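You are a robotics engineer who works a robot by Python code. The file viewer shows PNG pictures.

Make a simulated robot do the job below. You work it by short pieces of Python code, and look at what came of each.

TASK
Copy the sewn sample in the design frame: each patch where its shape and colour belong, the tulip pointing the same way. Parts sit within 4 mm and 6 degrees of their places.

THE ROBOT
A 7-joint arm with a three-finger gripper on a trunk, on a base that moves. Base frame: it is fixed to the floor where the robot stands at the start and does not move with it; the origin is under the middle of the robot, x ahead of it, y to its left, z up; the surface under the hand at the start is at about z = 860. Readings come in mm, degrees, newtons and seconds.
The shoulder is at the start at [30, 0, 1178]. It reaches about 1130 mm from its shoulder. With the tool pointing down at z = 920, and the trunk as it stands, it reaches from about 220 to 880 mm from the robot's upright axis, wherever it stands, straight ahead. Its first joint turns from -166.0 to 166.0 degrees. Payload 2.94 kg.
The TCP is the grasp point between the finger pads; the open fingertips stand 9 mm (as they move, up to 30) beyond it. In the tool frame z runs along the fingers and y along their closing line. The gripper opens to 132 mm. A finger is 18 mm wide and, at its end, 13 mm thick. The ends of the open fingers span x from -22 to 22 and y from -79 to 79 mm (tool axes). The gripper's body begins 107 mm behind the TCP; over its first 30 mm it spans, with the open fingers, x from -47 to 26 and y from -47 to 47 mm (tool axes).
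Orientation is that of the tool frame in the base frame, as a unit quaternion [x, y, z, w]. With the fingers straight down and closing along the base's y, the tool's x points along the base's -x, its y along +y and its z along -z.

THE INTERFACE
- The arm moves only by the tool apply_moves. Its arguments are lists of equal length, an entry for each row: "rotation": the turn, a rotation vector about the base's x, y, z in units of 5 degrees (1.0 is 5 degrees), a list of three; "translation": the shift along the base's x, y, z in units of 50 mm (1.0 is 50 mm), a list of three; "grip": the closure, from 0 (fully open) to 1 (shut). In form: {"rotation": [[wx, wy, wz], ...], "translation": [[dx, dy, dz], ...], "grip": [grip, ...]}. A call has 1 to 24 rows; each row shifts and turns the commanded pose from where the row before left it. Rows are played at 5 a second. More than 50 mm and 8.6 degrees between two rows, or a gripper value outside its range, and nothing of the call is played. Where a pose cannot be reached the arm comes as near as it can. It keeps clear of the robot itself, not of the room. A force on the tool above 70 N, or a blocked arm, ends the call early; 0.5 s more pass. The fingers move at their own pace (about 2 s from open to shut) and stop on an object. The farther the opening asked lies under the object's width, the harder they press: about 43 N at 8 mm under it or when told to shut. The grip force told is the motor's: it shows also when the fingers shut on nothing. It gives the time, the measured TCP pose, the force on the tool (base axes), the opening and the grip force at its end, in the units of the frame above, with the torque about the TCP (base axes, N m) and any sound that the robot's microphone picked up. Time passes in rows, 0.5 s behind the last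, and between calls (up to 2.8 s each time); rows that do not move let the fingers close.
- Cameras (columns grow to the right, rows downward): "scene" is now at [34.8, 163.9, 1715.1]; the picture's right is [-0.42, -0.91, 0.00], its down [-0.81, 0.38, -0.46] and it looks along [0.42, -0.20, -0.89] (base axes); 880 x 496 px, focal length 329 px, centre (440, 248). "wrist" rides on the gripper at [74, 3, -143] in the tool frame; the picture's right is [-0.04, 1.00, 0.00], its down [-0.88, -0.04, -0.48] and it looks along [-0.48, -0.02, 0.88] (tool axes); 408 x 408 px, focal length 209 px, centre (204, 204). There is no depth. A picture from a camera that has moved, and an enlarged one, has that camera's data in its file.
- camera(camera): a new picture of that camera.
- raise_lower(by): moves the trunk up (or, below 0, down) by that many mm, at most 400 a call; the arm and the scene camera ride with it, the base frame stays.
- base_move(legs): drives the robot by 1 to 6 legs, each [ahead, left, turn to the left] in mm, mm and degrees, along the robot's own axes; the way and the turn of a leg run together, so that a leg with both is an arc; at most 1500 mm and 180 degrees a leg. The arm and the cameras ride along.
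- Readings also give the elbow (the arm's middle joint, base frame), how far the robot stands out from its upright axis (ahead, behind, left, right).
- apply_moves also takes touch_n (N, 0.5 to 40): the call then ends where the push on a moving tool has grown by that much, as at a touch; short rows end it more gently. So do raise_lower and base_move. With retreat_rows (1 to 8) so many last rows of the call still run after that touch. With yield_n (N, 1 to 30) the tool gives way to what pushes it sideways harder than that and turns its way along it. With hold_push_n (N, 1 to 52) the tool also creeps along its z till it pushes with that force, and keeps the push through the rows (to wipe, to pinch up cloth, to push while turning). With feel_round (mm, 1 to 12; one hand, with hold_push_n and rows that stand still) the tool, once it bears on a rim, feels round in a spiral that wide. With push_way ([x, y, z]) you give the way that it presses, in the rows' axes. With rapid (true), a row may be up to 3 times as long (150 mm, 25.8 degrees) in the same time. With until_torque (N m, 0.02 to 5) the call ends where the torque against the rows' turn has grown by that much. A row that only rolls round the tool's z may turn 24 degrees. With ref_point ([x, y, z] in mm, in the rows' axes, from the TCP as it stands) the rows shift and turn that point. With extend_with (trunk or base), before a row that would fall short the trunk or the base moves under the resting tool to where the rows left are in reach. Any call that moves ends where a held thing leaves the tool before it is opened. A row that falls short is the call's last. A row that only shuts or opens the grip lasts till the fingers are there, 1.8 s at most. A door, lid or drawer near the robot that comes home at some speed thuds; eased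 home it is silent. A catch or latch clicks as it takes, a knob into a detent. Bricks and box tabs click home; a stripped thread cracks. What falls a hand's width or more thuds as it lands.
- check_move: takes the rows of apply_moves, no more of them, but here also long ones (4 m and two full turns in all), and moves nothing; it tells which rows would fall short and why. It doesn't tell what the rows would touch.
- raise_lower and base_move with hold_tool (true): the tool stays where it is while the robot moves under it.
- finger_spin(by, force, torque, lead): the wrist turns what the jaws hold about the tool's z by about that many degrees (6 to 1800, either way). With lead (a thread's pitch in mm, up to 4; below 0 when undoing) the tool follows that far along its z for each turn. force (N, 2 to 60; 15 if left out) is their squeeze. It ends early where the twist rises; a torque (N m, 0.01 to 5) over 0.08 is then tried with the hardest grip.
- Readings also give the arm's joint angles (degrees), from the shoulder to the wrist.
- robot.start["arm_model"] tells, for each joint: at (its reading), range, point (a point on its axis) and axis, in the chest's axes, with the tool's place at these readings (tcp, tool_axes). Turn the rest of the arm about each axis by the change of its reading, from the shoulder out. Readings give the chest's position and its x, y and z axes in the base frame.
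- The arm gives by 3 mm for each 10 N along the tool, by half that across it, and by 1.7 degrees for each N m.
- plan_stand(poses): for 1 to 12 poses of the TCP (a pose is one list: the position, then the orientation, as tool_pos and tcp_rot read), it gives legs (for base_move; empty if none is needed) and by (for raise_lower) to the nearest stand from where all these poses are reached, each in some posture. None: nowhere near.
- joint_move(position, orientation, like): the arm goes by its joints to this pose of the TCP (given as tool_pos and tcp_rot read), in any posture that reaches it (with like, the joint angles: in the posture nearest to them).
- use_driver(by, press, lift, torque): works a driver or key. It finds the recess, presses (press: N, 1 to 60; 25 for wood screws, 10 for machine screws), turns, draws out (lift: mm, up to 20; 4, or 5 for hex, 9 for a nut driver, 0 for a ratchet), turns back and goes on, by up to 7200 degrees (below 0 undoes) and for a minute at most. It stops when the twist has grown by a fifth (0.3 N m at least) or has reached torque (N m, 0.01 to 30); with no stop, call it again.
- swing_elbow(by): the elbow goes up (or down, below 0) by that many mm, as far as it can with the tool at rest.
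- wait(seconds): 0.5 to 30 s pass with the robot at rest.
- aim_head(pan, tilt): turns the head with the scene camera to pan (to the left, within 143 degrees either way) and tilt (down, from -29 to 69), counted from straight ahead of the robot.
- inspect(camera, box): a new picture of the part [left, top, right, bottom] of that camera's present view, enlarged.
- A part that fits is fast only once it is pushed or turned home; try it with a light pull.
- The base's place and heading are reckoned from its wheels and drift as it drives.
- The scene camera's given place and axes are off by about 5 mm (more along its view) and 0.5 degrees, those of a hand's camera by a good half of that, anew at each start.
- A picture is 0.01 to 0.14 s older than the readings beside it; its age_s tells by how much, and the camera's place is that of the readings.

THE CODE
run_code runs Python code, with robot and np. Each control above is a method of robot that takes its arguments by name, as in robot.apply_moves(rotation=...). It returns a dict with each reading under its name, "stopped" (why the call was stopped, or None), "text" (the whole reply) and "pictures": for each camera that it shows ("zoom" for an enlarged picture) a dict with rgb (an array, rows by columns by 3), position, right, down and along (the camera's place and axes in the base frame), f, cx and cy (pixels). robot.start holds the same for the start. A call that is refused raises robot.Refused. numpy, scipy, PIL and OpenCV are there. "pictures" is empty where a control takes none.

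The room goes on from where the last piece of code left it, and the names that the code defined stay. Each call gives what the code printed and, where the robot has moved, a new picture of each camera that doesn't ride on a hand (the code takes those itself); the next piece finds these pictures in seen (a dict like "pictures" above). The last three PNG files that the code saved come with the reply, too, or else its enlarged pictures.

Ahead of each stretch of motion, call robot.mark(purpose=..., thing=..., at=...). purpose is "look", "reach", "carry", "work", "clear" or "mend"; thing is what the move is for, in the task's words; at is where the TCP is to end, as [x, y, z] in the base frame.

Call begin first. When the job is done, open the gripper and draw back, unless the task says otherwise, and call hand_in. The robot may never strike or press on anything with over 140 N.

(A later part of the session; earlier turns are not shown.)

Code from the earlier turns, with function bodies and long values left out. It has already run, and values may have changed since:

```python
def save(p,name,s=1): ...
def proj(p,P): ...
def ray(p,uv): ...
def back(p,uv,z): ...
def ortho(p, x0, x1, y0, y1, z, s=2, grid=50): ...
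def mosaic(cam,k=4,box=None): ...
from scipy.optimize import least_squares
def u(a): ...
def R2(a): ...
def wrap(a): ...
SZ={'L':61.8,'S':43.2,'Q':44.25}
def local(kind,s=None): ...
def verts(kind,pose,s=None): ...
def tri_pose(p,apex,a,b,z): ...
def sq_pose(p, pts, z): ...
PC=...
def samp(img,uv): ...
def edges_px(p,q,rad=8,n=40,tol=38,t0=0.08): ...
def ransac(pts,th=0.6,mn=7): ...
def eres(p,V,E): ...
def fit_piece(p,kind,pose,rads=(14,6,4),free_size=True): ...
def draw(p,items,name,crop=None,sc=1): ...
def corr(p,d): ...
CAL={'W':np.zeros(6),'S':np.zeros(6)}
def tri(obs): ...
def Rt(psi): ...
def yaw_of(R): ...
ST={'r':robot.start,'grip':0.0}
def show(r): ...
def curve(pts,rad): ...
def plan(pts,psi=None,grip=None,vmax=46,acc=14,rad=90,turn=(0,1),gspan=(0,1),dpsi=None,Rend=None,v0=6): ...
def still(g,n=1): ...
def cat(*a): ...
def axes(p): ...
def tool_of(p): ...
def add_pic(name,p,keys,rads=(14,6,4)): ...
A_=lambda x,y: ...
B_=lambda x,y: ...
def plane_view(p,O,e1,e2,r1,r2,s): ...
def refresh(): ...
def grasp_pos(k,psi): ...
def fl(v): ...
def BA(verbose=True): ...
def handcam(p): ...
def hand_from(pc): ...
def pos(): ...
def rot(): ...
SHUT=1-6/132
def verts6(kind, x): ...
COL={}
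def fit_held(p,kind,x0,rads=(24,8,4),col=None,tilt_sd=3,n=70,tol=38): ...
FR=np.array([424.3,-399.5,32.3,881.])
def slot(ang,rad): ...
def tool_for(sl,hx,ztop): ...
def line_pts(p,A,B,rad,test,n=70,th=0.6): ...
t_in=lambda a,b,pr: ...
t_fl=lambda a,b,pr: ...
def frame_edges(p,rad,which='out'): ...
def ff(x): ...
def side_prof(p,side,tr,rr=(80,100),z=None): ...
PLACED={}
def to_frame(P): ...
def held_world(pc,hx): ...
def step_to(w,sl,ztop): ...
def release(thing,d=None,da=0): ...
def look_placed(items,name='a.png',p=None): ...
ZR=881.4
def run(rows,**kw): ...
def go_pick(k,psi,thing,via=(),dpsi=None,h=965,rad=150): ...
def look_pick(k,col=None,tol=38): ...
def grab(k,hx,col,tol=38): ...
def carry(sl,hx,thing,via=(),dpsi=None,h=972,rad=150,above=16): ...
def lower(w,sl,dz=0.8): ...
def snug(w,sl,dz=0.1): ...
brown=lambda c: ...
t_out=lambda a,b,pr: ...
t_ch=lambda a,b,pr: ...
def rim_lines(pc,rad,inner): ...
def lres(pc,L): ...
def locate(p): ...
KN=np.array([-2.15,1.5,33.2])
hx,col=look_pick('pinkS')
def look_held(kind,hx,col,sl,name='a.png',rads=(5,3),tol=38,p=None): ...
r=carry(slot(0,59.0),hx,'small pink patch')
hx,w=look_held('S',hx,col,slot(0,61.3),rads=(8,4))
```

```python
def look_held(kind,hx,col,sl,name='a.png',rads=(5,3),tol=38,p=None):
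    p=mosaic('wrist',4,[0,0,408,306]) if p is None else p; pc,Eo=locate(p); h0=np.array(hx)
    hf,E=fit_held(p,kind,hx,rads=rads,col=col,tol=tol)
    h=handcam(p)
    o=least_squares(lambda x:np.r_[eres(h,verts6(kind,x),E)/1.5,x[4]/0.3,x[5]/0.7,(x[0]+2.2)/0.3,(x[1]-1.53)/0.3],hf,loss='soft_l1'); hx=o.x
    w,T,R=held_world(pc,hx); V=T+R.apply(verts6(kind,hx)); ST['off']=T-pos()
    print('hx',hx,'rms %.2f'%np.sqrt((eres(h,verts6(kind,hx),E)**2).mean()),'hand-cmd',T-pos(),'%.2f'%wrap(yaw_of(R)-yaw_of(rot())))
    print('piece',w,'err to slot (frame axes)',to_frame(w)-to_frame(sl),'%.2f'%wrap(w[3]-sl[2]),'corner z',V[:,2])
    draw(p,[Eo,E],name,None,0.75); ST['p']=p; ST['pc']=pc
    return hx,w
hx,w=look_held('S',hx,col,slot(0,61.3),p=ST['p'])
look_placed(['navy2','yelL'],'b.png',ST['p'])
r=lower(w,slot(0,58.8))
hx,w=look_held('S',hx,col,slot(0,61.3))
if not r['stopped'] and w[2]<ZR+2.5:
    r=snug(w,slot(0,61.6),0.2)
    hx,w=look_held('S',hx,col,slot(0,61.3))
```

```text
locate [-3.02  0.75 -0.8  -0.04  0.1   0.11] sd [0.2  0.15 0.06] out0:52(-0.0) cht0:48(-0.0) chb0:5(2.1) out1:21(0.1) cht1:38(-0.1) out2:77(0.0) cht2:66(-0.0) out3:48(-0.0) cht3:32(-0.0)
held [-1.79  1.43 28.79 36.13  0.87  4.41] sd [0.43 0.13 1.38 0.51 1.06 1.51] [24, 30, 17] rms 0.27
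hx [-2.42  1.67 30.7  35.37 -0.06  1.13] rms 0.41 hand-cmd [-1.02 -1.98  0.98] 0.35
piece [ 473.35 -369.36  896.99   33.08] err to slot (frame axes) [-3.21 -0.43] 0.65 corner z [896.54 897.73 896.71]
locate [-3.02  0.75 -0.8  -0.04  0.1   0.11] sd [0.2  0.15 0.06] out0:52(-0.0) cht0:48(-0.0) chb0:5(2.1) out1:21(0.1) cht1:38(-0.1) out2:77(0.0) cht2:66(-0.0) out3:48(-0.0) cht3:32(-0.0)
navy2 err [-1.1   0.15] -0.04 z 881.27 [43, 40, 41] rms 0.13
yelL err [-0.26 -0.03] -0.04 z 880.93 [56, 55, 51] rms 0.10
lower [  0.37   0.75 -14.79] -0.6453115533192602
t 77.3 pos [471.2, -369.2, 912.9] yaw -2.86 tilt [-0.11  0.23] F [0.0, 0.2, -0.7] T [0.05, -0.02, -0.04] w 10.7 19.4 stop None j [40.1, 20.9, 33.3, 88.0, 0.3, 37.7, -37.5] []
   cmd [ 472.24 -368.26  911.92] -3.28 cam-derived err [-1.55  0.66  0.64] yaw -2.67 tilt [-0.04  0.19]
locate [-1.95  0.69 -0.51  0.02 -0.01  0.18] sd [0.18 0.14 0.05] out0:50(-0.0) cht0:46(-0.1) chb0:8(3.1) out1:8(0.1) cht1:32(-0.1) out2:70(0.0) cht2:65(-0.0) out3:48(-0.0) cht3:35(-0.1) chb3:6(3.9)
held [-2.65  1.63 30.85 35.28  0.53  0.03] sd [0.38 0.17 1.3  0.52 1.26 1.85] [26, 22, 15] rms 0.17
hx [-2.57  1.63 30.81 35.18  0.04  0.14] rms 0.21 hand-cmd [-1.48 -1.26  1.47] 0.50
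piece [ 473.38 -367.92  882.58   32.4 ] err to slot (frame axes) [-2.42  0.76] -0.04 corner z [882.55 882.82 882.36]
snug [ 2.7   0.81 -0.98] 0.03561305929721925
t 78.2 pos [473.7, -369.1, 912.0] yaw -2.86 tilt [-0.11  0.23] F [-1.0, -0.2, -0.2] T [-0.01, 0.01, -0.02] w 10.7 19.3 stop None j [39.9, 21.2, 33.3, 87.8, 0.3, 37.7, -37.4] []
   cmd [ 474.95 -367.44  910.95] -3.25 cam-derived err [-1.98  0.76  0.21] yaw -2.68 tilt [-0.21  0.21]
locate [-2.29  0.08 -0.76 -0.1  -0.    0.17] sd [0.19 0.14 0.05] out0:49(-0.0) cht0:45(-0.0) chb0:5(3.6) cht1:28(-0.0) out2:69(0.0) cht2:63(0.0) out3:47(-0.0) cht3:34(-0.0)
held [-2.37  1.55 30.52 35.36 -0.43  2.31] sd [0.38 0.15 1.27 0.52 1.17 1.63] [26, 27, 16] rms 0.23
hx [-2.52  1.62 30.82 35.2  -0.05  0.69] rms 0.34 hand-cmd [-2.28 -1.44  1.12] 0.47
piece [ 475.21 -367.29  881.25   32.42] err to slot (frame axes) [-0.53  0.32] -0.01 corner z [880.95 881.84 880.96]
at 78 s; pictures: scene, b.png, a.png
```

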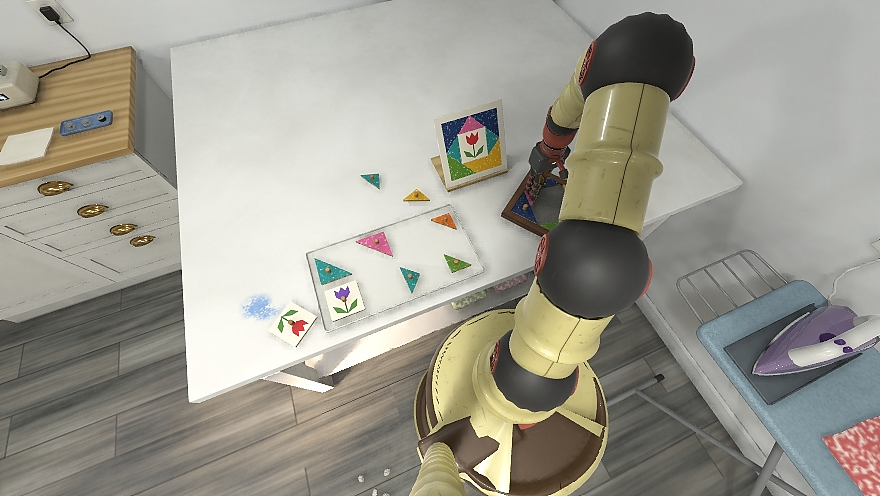

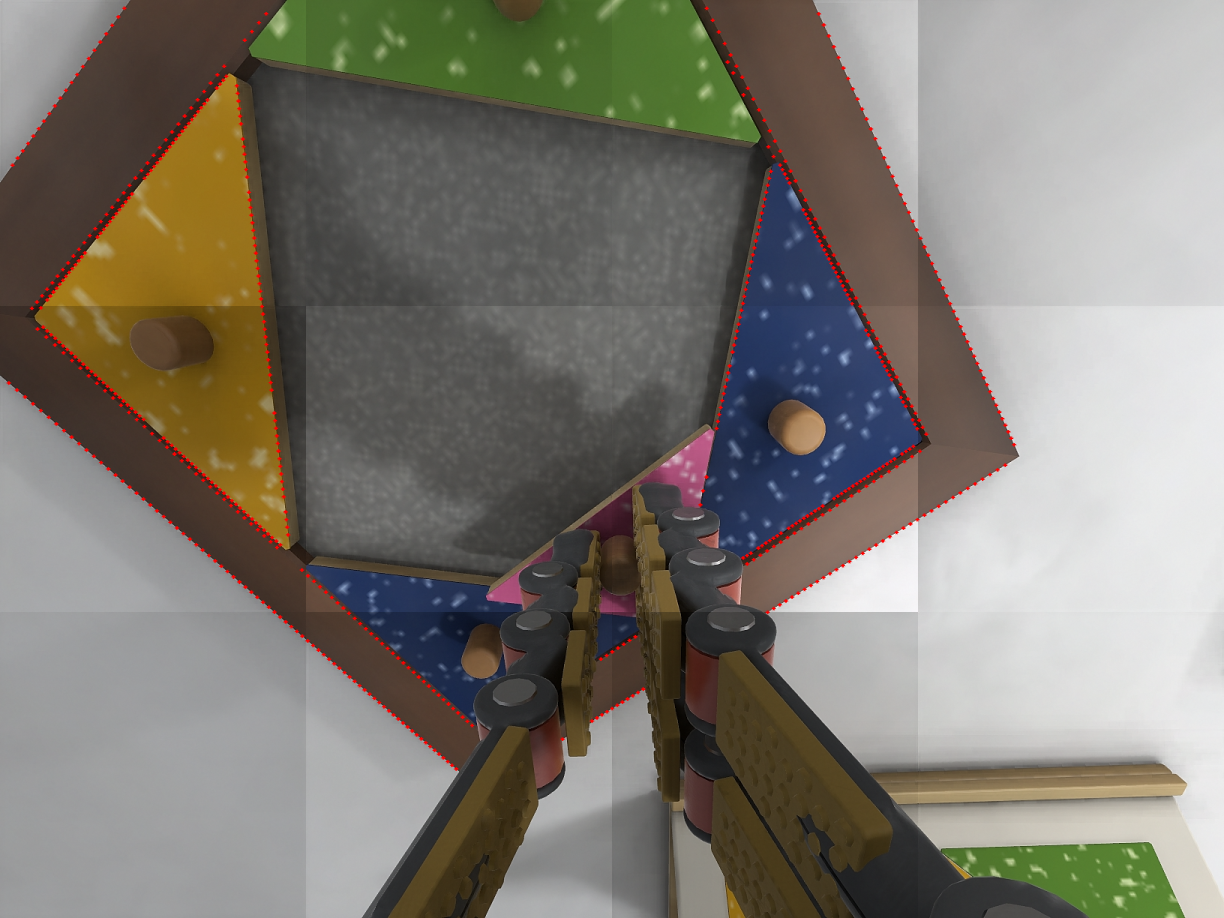

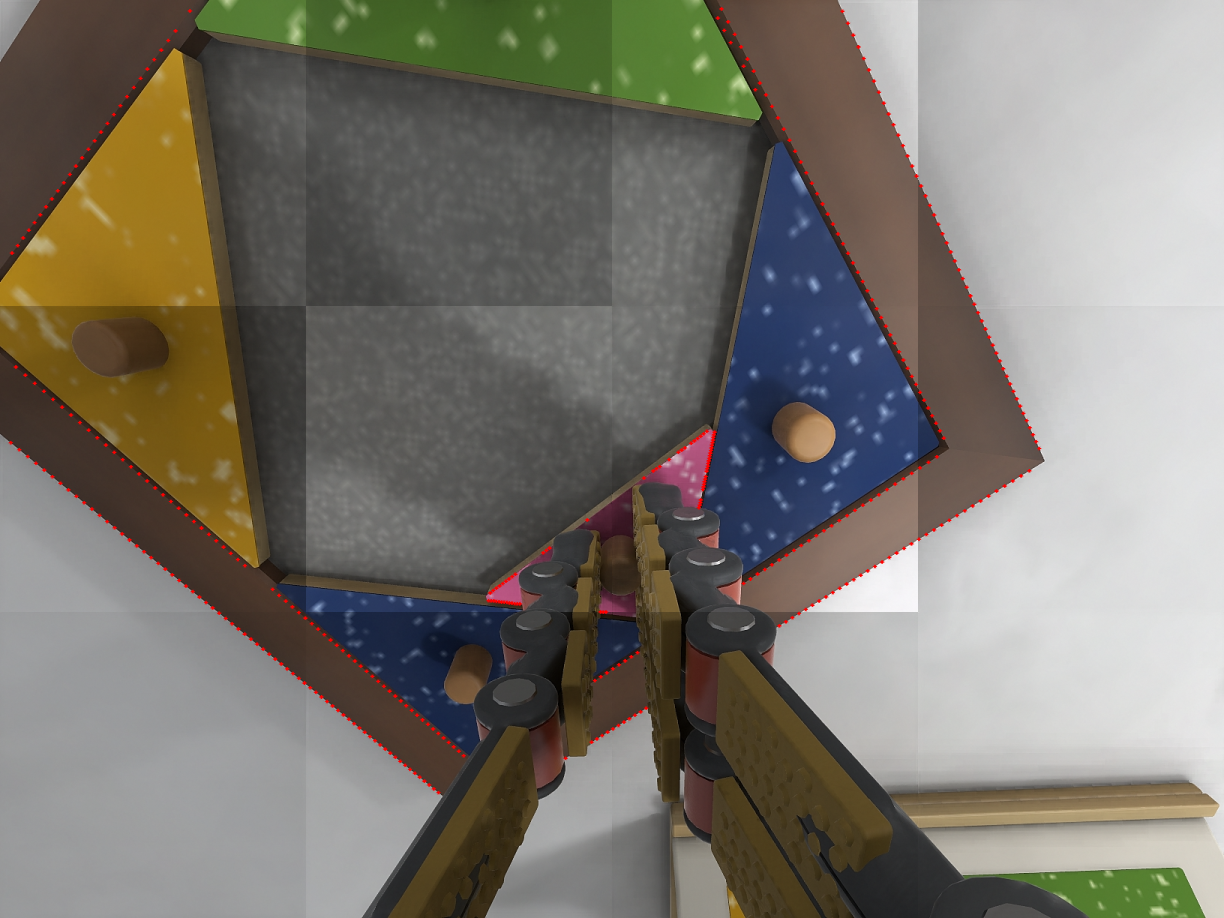

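```python
release('small pink patch',np.r_[0.9*u(FR[2]),0],0)
PLACED['pinkS']=('S',COL['pink'],slot(0,61.3),np.r_[slot(0,61.3),ZR])
look_placed(['pinkS','navy2'],'b.png')
assert np.linalg.norm(PLACED['pinkS'][3][:2]-slot(0,61.3)[:2])<1.2
r=go_pick('teal1',55,'small teal patch')
hx,col=look_pick('teal1')
```

```text
t 78.6 pos [474.2, -368.7, 912.2] yaw -2.86 tilt [-0.11  0.23] F [0.8, -0.7, -1.7] T [-0.01, 0.0, -0.02] w 10.7 19.5 stop None j [39.8, 21.2, 33.3, 87.8, 0.3, 37.7, -37.3] []
   cmd [ 475.71 -366.96  910.95] -3.25 cam-derived err [-2.26  0.66  0.35] yaw -2.68 tilt [-0.18  0.2 ]
t 79.6 pos [473.7, -367.8, 911.8] yaw -3.32 tilt [0.01 0.34] F [0.1, -0.5, -0.7] T [-0.05, 0.01, -0.02] w 29.5 0.0 stop None j [39.8, 21.2, 33.2, 87.7, 0.3, 37.8, -36.8] []
   cmd [ 475.71 -366.96  910.95] -3.25 cam-derived err [-1.58 -0.18 -0.43] yaw -3.30 tilt [-0.16  0.21]
locate [-1.23  0.62 -1.57 -0.03  0.08  0.07] sd [0.19 0.15 0.06] out0:48(-0.0) cht0:44(-0.0) chb0:6(3.1) cht1:25(-0.1) out2:62(0.0) cht2:54(0.0) out3:67(-0.0) cht3:42(-0.0) chb3:5(-0.5)
pinkS err [1.19 0.27] -0.62 z 878.35 [15, 28, 20] rms 1.45
navy2 err [-0.66  0.21] -0.01 z 881.19 [40, 42, 30] rms 0.17
Traceback (most recent call last):
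  File "code39", line 5, in <module>
    assert np.linalg.norm(PLACED['pinkS'][3][:2]-slot(0,61.3)[:2])<1.2
           ^^^^^^^^^^^^^^^^^^^^^^^^^^^^^^^^^^^^^^^^^^^^^^^^^^^^^^^^^^^
AssertionError
at 80 s; pictures: scene, b.png
```

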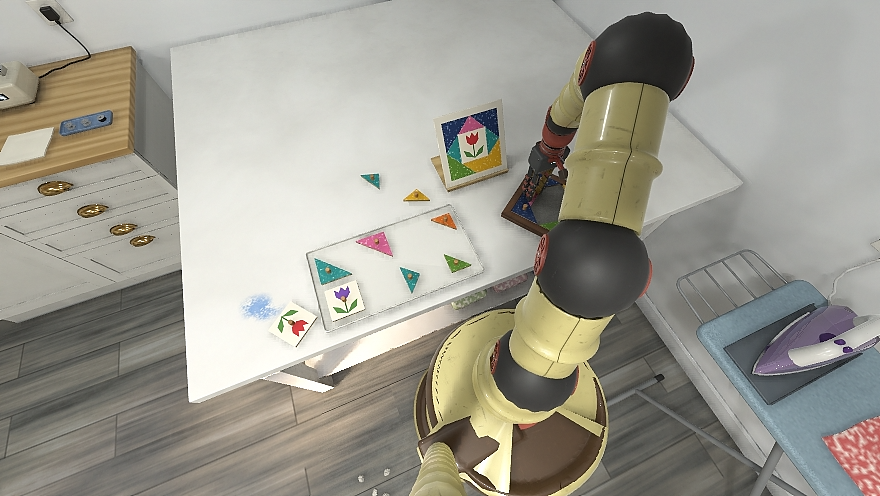

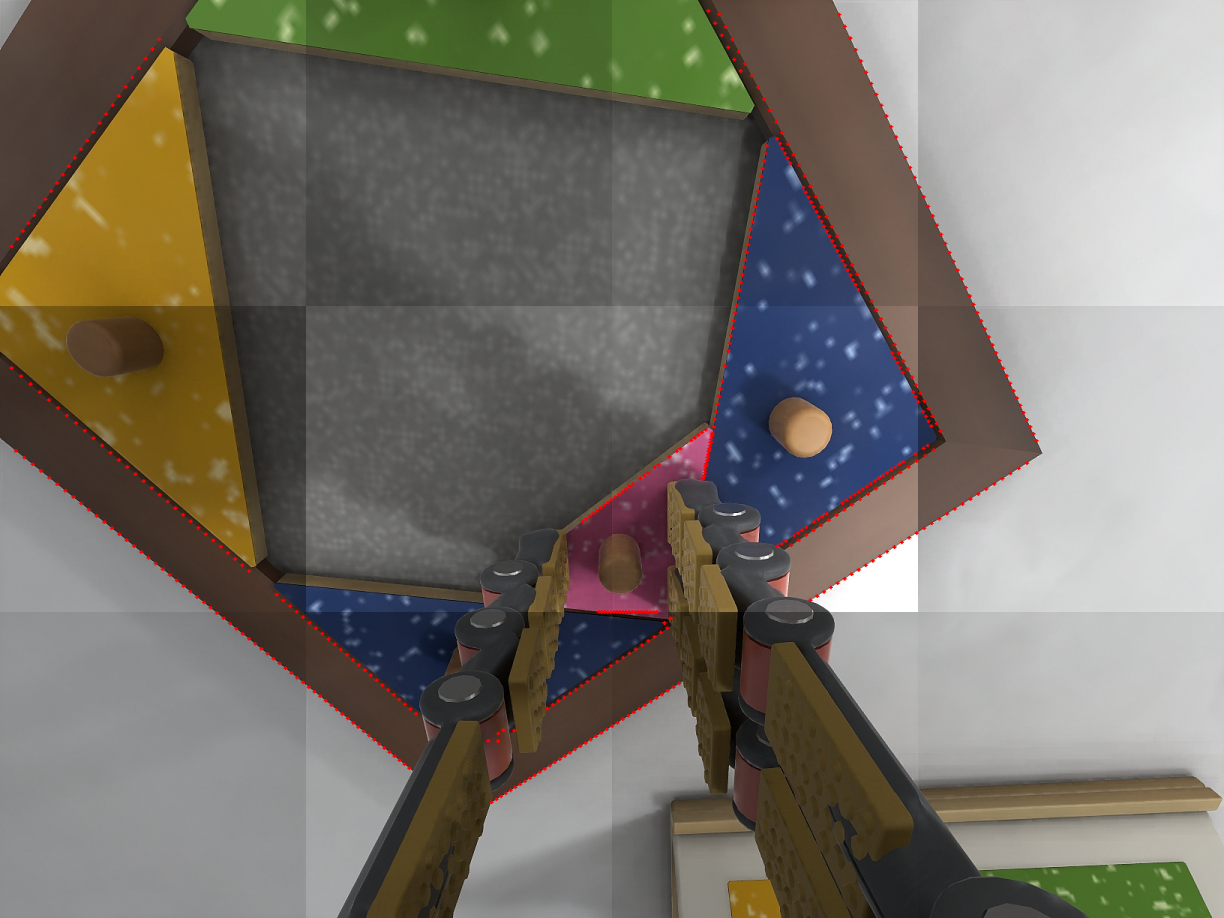

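```python
_ransac=ransac
def ransac(pts,th=0.6,mn=7):
    if len(pts):
        m=np.abs((pts+204)%408-204).min(1)>2.5; pts=pts[m]
    return _ransac(pts,th,mn)
def look_placed(items,name='a.png',p=None):
    p=mosaic('wrist',4,[0,0,408,306]) if p is None else p; pc,Eo=locate(p); Es=[Eo]; ST['p']=p; ST['pc']=pc
    for k in items:
        kind,col,sl,po=PLACED[k]; edges_px.col=col; x=np.array(po,float)
        for rad in (8,4):
            E=edges_px(pc,proj(pc,verts(kind,x)),rad,n=60,t0=0.04,tol=30)
            x=least_squares(lambda x:np.r_[eres(pc,verts(kind,x),E),(x[:3]-po[:3])/2,(x[3]-881.2)/0.1],x,loss='soft_l1').x
        edges_px.col=None; PLACED[k]=(kind,col,sl,x); Es.append(E)
        print(k,'err',to_frame(x)-to_frame(sl),'%.2f'%wrap(x[2]-sl[2]),'z %.2f'%x[3],[len(e) for e in E],'rms %.2f'%np.sqrt((eres(pc,verts(kind,x),E)**2).mean()))
    draw(p,Es,name,None,0.75)
PLACED['pinkS']=('S',COL['pink'],slot(0,61.3),np.r_[slot(0,61.3),ZR])
look_placed(['pinkS','navy2'],'b.png',ST['p'])
assert np.linalg.norm(PLACED['pinkS'][3][:2]-slot(0,61.3)[:2])<1.2
r=go_pick('teal1',55,'small teal patch')
hx,col=look_pick('teal1')
```

```text
locate [-1.23  0.62 -1.57 -0.03  0.08  0.07] sd [0.19 0.15 0.06] out0:46(-0.0) cht0:43(-0.0) chb0:6(3.1) cht1:25(-0.1) out2:61(0.0) cht2:53(0.0) out3:65(-0.0) cht3:40(-0.0) chb3:5(-0.5)
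pinkS err [0.41 0.22] -0.73 z 881.19 [14, 25, 11] rms 0.21
navy2 err [-0.66  0.21] -0.01 z 881.19 [38, 41, 29] rms 0.16
15 every row is in reach
t 83.6 pos [382.6, 83.8, 934.2] yaw 55.03 tilt [-0.04 -0.41] F [-0.2, 0.1, 0.1] T [0.0, 0.04, -0.01] w 29.5 0.0 stop None j [-13.5, -5.3, 41.4, 118.4, -0.4, 25.4, -41.3] []
   cmd [383.03  86.05 931.62] 55.00 cam-derived err [-1.24 -0.85  1.  ] yaw 55.25 tilt [-0.13 -0.32]
held [  -4.44    3.85   62.83 -144.58    0.     -0.37] sd [0.1  0.04 0.31 0.1  0.29 0.35] [28, 39, 60] rms 0.20
expected [  -4.      1.06   62.26 -144.56    0.      0.  ] col [45.3  96.92 92.93]
at 84 s; pictures: scene, b.png, a.png
```

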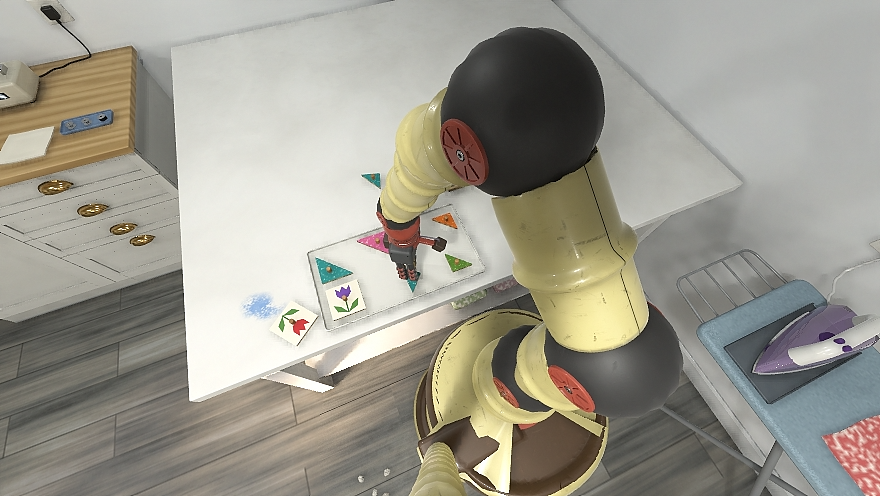

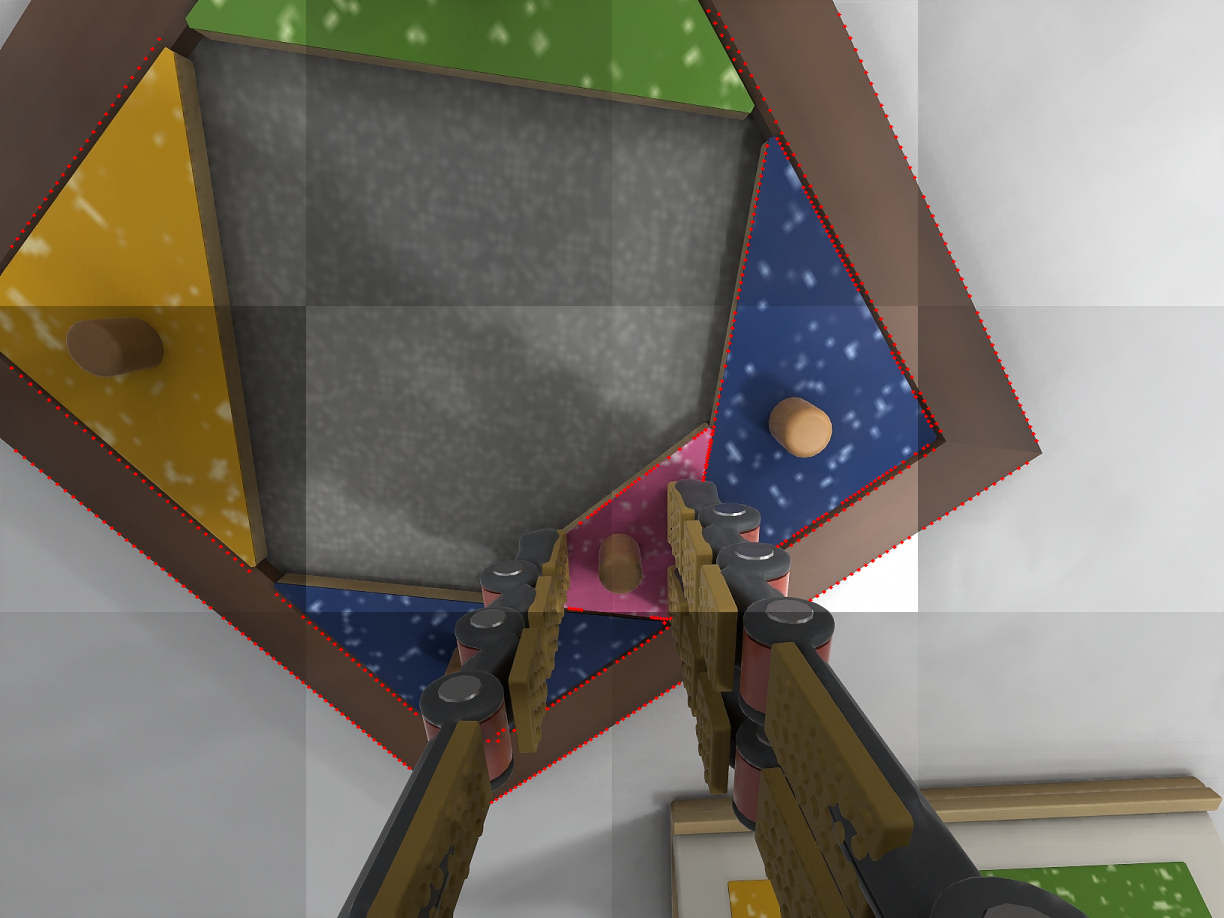

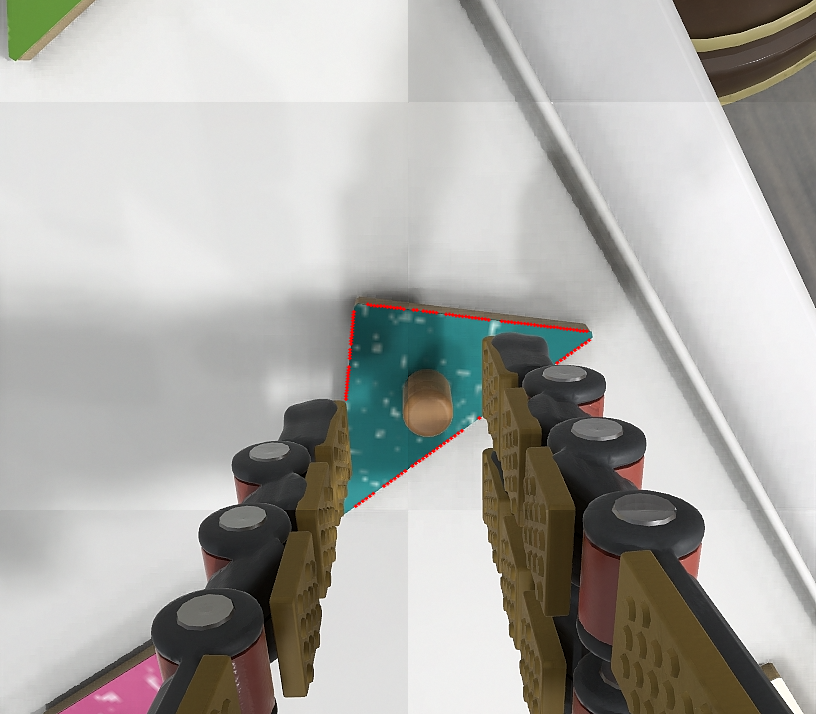

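```python
COL['teal']=col
def grab(k,hx,col,tol=38):
    d=rot().apply(hx[:3]-KN); assert np.abs(d[:2]).max()<7 and -33<d[2]<-23
    d=np.array([d[0]*0.75,d[1]*0.75,-28+0.2*(d[2]+28)]); print('d',d); p=pos()
    r=run(plan([p+[d[0],d[1],d[2]*0.55],p+d],vmax=10,acc=4,v0=3))
    pic=mosaic('wrist',4,[0,0,408,306])
    x,E=fit_held(pic,PC[k][0],np.r_[KN,hx[3],0,0],rads=(16,6,4),col=col,tilt_sd=0.3,tol=tol)
    e=x[:3]-KN; rows=still(SHUT,1); assert np.abs(e).max()<4
    if abs(e[0])>1.0:
        d=rot().apply([e[0]*0.8,e[1]*0.8,0]); rows=cat(dict(rotation=[[0,0,0]],translation=[(d/50).tolist()],grip=[1-25/132]),rows)
    r=run(rows)
    assert 9<r['gripper_width']<13.5 and not r['stopped']
    pic=mosaic('wrist',4,[0,0,408,306])
    x,E=fit_held(pic,PC[k][0],np.r_[KN[:2],x[2],x[3],0,0],rads=(24,12,6,4),col=col,tilt_sd=0.5,tol=tol); draw(pic,[E],'b.png',[408,400,1224,1100],1)
    assert min(len(e) for e in E)>0 or sum(len(e) for e in E)>50
    return x
def carry(sl,hx,thing,via=(),dpsi=None,h=972,rad=150,above=16):
    t,psi=tool_for(sl,hx,ZR+above); t=t+[0.5,0.3,-1.3]; p=pos()
    dp=wrap(psi-yaw_of(rot()))
    if dpsi is not None: dp=dpsi+wrap(dp-dpsi)
    for turn in ((0.03,0.99),(0.015,1.0),(0.004,1.0)):
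        rows=plan([[p[0],p[1],h-8],*via,[t[0],t[1],h],t],dpsi=dp,turn=turn,rad=rad)
        if len(rows['grip'])<=24: break
    ck=robot.check_move(**rows)['text']; print(len(rows['grip']),ck); assert 'every row is in reach' in ck
    robot.mark(purpose='carry',thing=thing,at=fl(t-[0,0,above])); return run(rows)
hx=grab('teal1',hx,col,tol=30)
r=carry(slot(90,59.0),hx,'small teal patch')
hx,w=look_held('S',hx,col,slot(90,61.3),rads=(8,4),tol=30)
```

```text
d [ -0.46   2.41 -28.33]
t 85.1 pos [381.4, 87.4, 905.4] yaw 55.03 tilt [-0.04 -0.41] F [-0.1, 0.3, -0.4] T [0.03, -0.01, -0.02] w 29.5 0.1 stop None j [-13.9, -2.5, 43.8, 117.2, -0.6, 21.5, -40.7] []
   cmd [382.57  88.46 903.29] 55.00 cam-derived err [-2.93 -1.18  0.28] yaw 55.16 tilt [-0.11 -0.38]
held [  -2.46    1.32   33.14 -144.52   -0.02   -0.11] sd [0.95 0.69 2.77 0.12 0.3  0.28] [0, 32, 43] rms 0.20
t 86.0 pos [381.3, 87.0, 905.4] yaw 55.03 tilt [ 0.05 -0.1 ] F [-0.2, 0.0, 0.9] T [0.02, -0.01, -0.02] w 10.8 18.7 stop None j [-13.8, -2.6, 43.8, 117.2, -0.2, 21.4, -41.2] []
   cmd [382.57  88.46 903.29] 55.00 cam-derived err [-3.21 -2.21  0.26] yaw 55.28 tilt [-0.13 -0.19]
held [  -2.08    1.47   33.85 -143.82   -0.     -0.14] sd [0.11 0.04 0.29 0.15 0.47 0.35] [18, 21, 36] rms 0.21
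22 every row is in reach
t 91.4 pos [391.2, -349.2, 930.5] yaw -93.65 tilt [-0.16  0.17] F [-0.4, 0.4, 0.5] T [0.0, 0.0, 0.03] w 10.8 18.2 stop None j [44.1, 10.9, 36.4, 98.9, 0.0, 33.8, 49.5] []
   cmd [ 391.62 -347.88  929.95] -93.74 cam-derived err [ 1.53  0.83 -0.51] yaw -93.52 tilt [-0.24  0.19]
locate [-0.69 -0.71 -0.58 -0.02 -0.05  0.18] sd [0.14 0.2  0.04] cht0:67(0.0) out1:62(-0.0) cht1:19(0.0) out2:43(0.0) cht2:13(-0.0) out3:87(-0.0) cht3:67(-0.0) chb3:14(3.1)
held [  -1.93    1.5    33.48 -143.11    0.      0.02] sd [0.19 0.04 0.58 0.38 1.27 0.59] [20, 14, 49] rms 0.20
hx [  -1.99    1.49   33.63 -143.1     0.02   -0.08] rms 0.20 hand-cmd [ 0.9   1.81 -0.22] 0.09
piece [ 393.71 -348.05  896.08  123.24] err to slot (frame axes) [ 2.3  -1.04] 0.81 corner z [896.2  896.16 895.89]
at 91 s; pictures: scene, b.png, a.png
```

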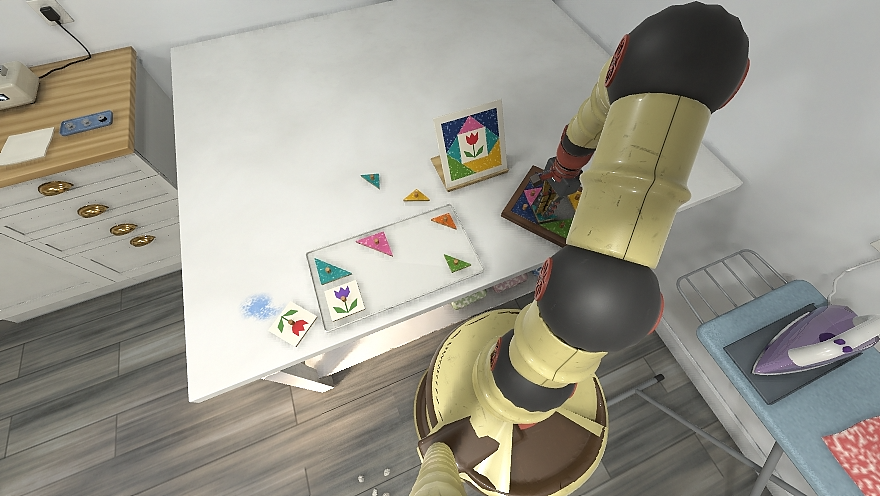

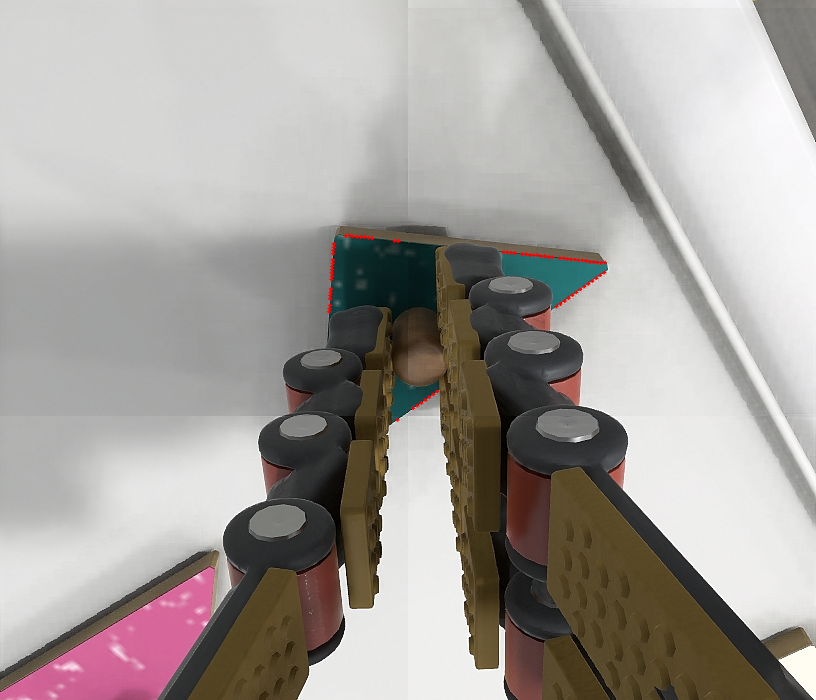

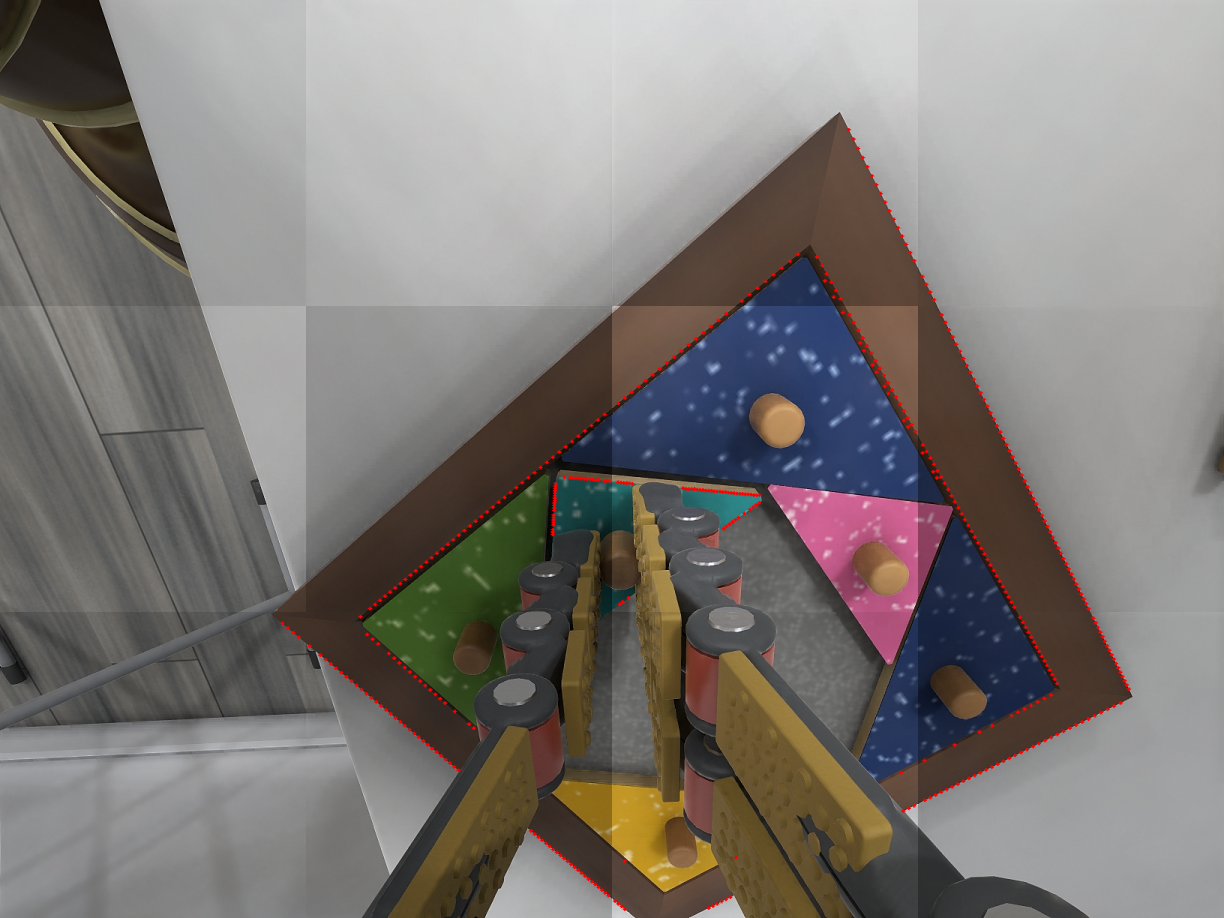

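```python
ZR=881.2
look_placed(['pinkS','navy2','navy1'],'b.png',ST['p'])
r=lower(w,slot(90,59.4))
hx,w=look_held('S',hx,col,slot(90,61.3),tol=30)
if not r['stopped'] and w[2]<ZR+2.5:
    r=snug(w,slot(90,61.9),0.2)
    hx,w=look_held('S',hx,col,slot(90,61.3),tol=30)
```

```text
locate [-0.69 -0.71 -0.58 -0.02 -0.05  0.18] sd [0.14 0.2  0.04] cht0:67(0.0) out1:62(-0.0) cht1:19(0.0) out2:43(0.0) cht2:13(-0.0) out3:87(-0.0) cht3:67(-0.0) chb3:14(3.1)
pinkS err [0.54 0.42] -0.60 z 881.19 [49, 51, 46] rms 0.14
navy2 err [-0.59  0.54] -0.02 z 881.25 [38, 49, 48] rms 0.21
navy1 err [0.13 0.08] -0.12 z 881.20 [50, 41, 43] rms 0.30
lower [ -1.48  -1.96 -14.08] -0.812599488844512
t 93.0 pos [389.9, -349.7, 918.1] yaw -94.13 tilt [-0.32  0.17] F [0.5, -0.4, -0.7] T [0.01, 0.0, 0.01] w 10.8 17.9 stop None j [44.4, 12.1, 37.0, 98.3, 0.0, 32.7, 49.7] []
   cmd [ 390.14 -349.84  915.86] -94.56 cam-derived err [ 1.56 -0.71 -0.04] yaw -93.99 tilt [-0.3   0.28]
locate [-0.68 -1.07 -2.03 -0.06 -0.04  0.19] sd [0.14 0.21 0.04] cht0:68(0.0) out1:57(-0.0) cht1:26(0.0) out2:38(0.0) cht2:24(0.0) out3:88(-0.0) cht3:69(-0.0) chb3:8(3.4)
held [  -2.06    1.44   33.81 -143.12    0.29   -0.31] sd [0.18 0.04 0.56 0.38 1.29 0.53] [21, 17, 49] rms 0.15
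hx [  -2.05    1.45   33.76 -143.19    0.02   -0.14] rms 0.15 hand-cmd [1.05 1.18 1.4 ] 0.42
piece [ 392.29 -350.67  883.49  122.67] err to slot (frame axes) [-0.3  -2.49] 0.24 corner z [883.62 883.61 883.24]
snug [-1.4   2.77 -2.09] -0.24145461793762024
t 94.0 pos [388.6, -348.0, 915.6] yaw -94.62 tilt [0. 0.] F [0.4, 0.5, 0.7] T [-0.01, -0.02, 0.02] w 10.5 18.7 stop None j [44.3, 11.6, 37.4, 99.0, 0.3, 31.6, 50.1] []
   cmd [ 388.74 -347.07  913.78] -94.80 cam-derived err [1.23 0.07 1.2 ] yaw -94.56 tilt [0.17 0.11]
locate [-0.55 -1.47 -1.04 -0.13 -0.01  0.14] sd [0.14 0.22 0.04] cht0:66(0.0) out1:55(-0.0) cht1:25(0.0) out2:38(0.0) cht2:20(0.0) out3:89(-0.0) cht3:68(-0.0) chb3:13(3.4)
held [  -2.25    1.48   34.09 -142.71    0.51   -0.09] sd [0.17 0.04 0.54 0.38 1.29 0.51] [21, 17, 49] rms 0.14
hx [  -2.19    1.48   33.89 -142.86    0.01   -0.  ] rms 0.15 hand-cmd [0.91 1.65 1.66] 0.15
piece [ 391.02 -347.73  881.55  122.49] err to slot (frame axes) [0.2  0.68] 0.06 corner z [881.5  881.49 881.65]
at 94 s; pictures: scene, b.png, a.png
```

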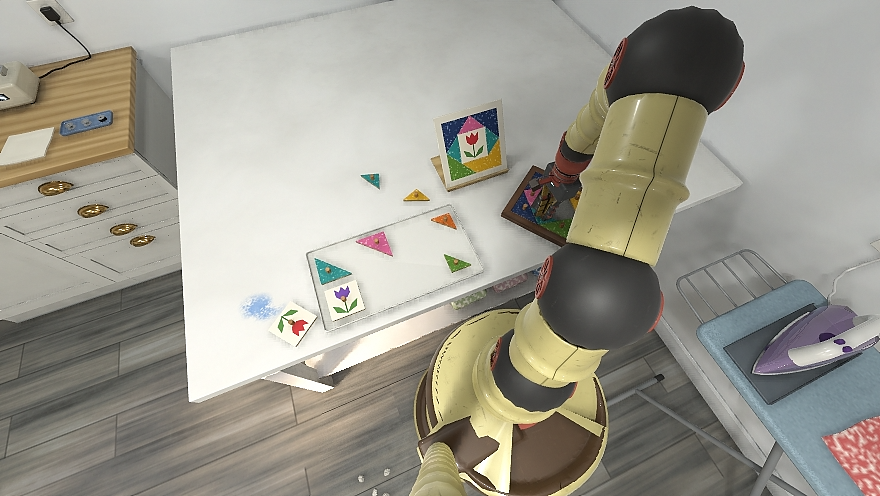

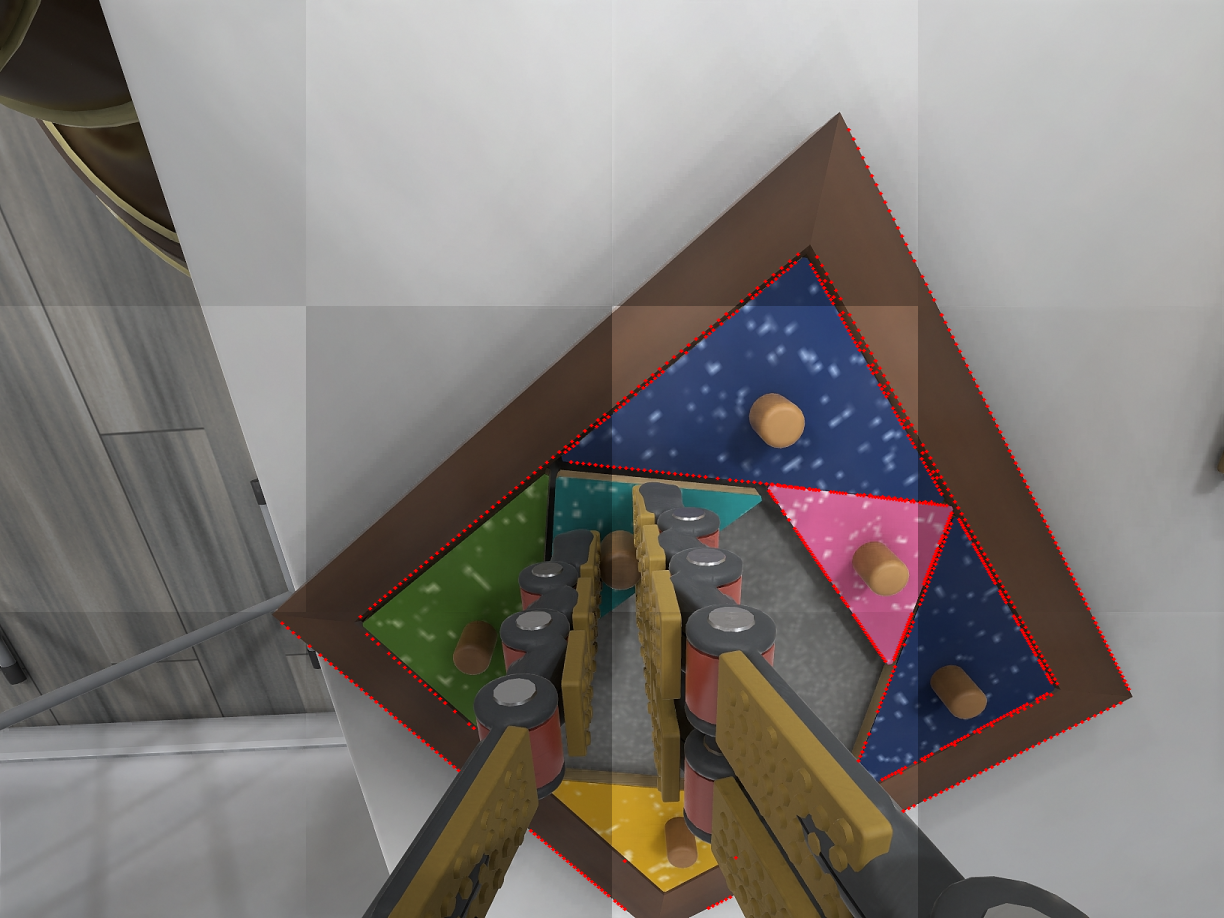

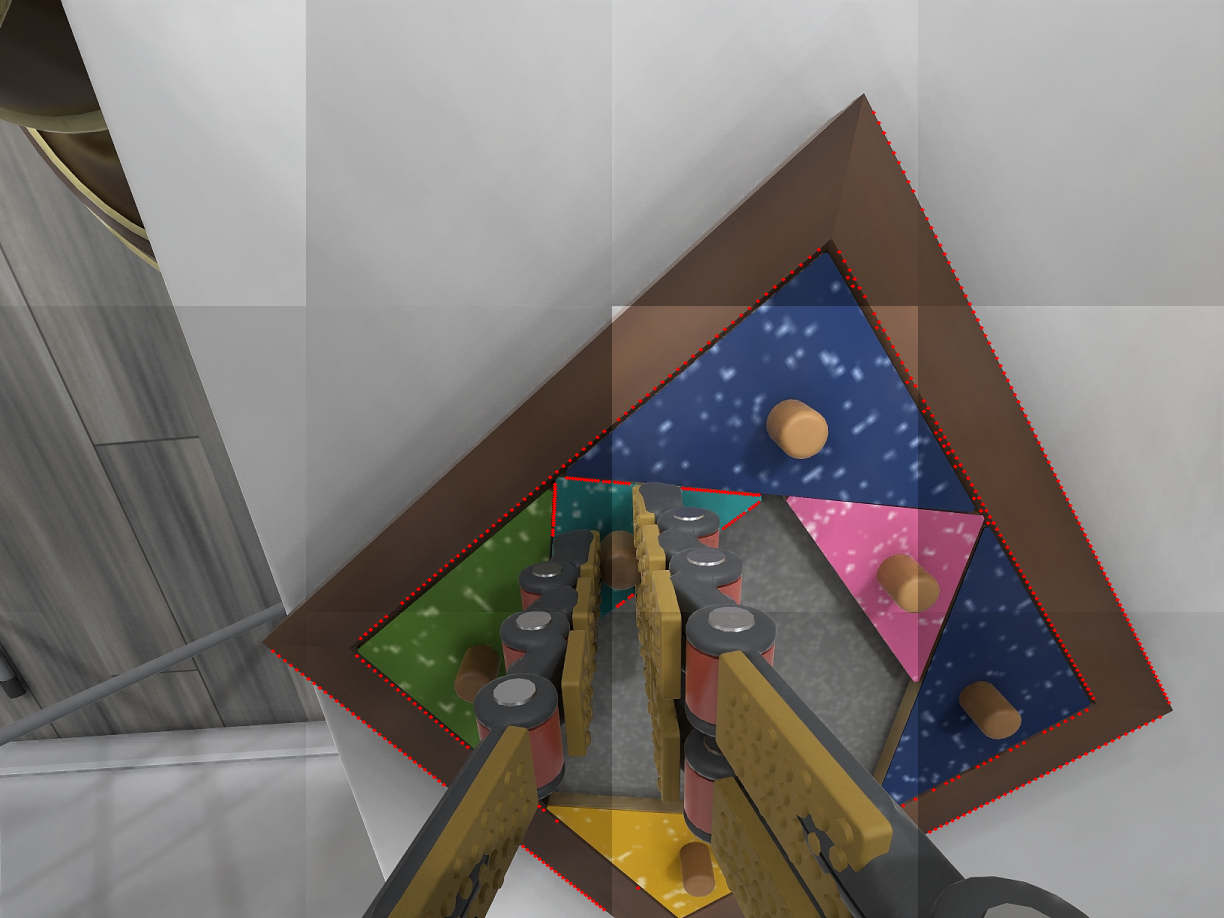

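```python
release('small teal patch')
PLACED['teal1']=('S',COL['teal'],slot(90,61.3),np.r_[slot(90,61.8),ZR])
look_placed(['teal1'],'b.png')
assert np.linalg.norm(PLACED['teal1'][3][:2]-slot(90,61.5)[:2])<1.3
r=go_pick('teal2',-55,'second small teal patch',via=[[530,-55,972]])
hx,col=look_pick('teal2',tol=30)
```

```text
t 95.0 pos [388.6, -347.7, 915.1] yaw -94.62 tilt [0. 0.] F [-0.4, -0.1, 0.1] T [0.01, 0.01, 0.05] w 29.3 0.0 stop None j [44.3, 12.5, 36.0, 99.9, 0.2, 31.4, 50.1] []
   cmd [ 388.74 -347.07  913.78] -94.80 cam-derived err [1.15 0.36 0.62] yaw -94.54 tilt [0.09 0.19]
locate [-0.39 -1.48 -1.08 -0.13 -0.03  0.14] sd [0.14 0.22 0.04] cht0:67(0.0) out1:56(-0.0) cht1:16(0.0) out2:35(-0.0) cht2:22(0.0) out3:87(-0.0) cht3:67(-0.0) chb3:7(3.3)
teal1 err [-0.05  0.72] 0.75 z 881.17 [15, 18, 37] rms 0.19
18 every row is in reach
t 99.6 pos [754.7, 65.9, 928.6] yaw -54.77 tilt [-0.26  0.  ] F [0.1, 0.7, 0.0] T [0.01, -0.02, -0.02] w 29.3 0.0 stop None j [-5.1, 41.3, 21.4, 63.7, 0.0, 53.5, 59.8] []
   cmd [757.    67.   927.63] -55.00 cam-derived err [0.03 1.4  0.46] yaw -54.63 tilt [-0.29 -0.04]
held [-4.13  2.   61.34 -8.95  0.02 -0.08] sd [0.11 0.05 0.28 0.1  0.29 0.23] [27, 45, 49] rms 0.19
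expected [-3.5   0.95 61.73 -8.85  0.    0.  ] col [ 40.39 104.24 103.53]
at 100 s; pictures: scene, b.png, a.png
```

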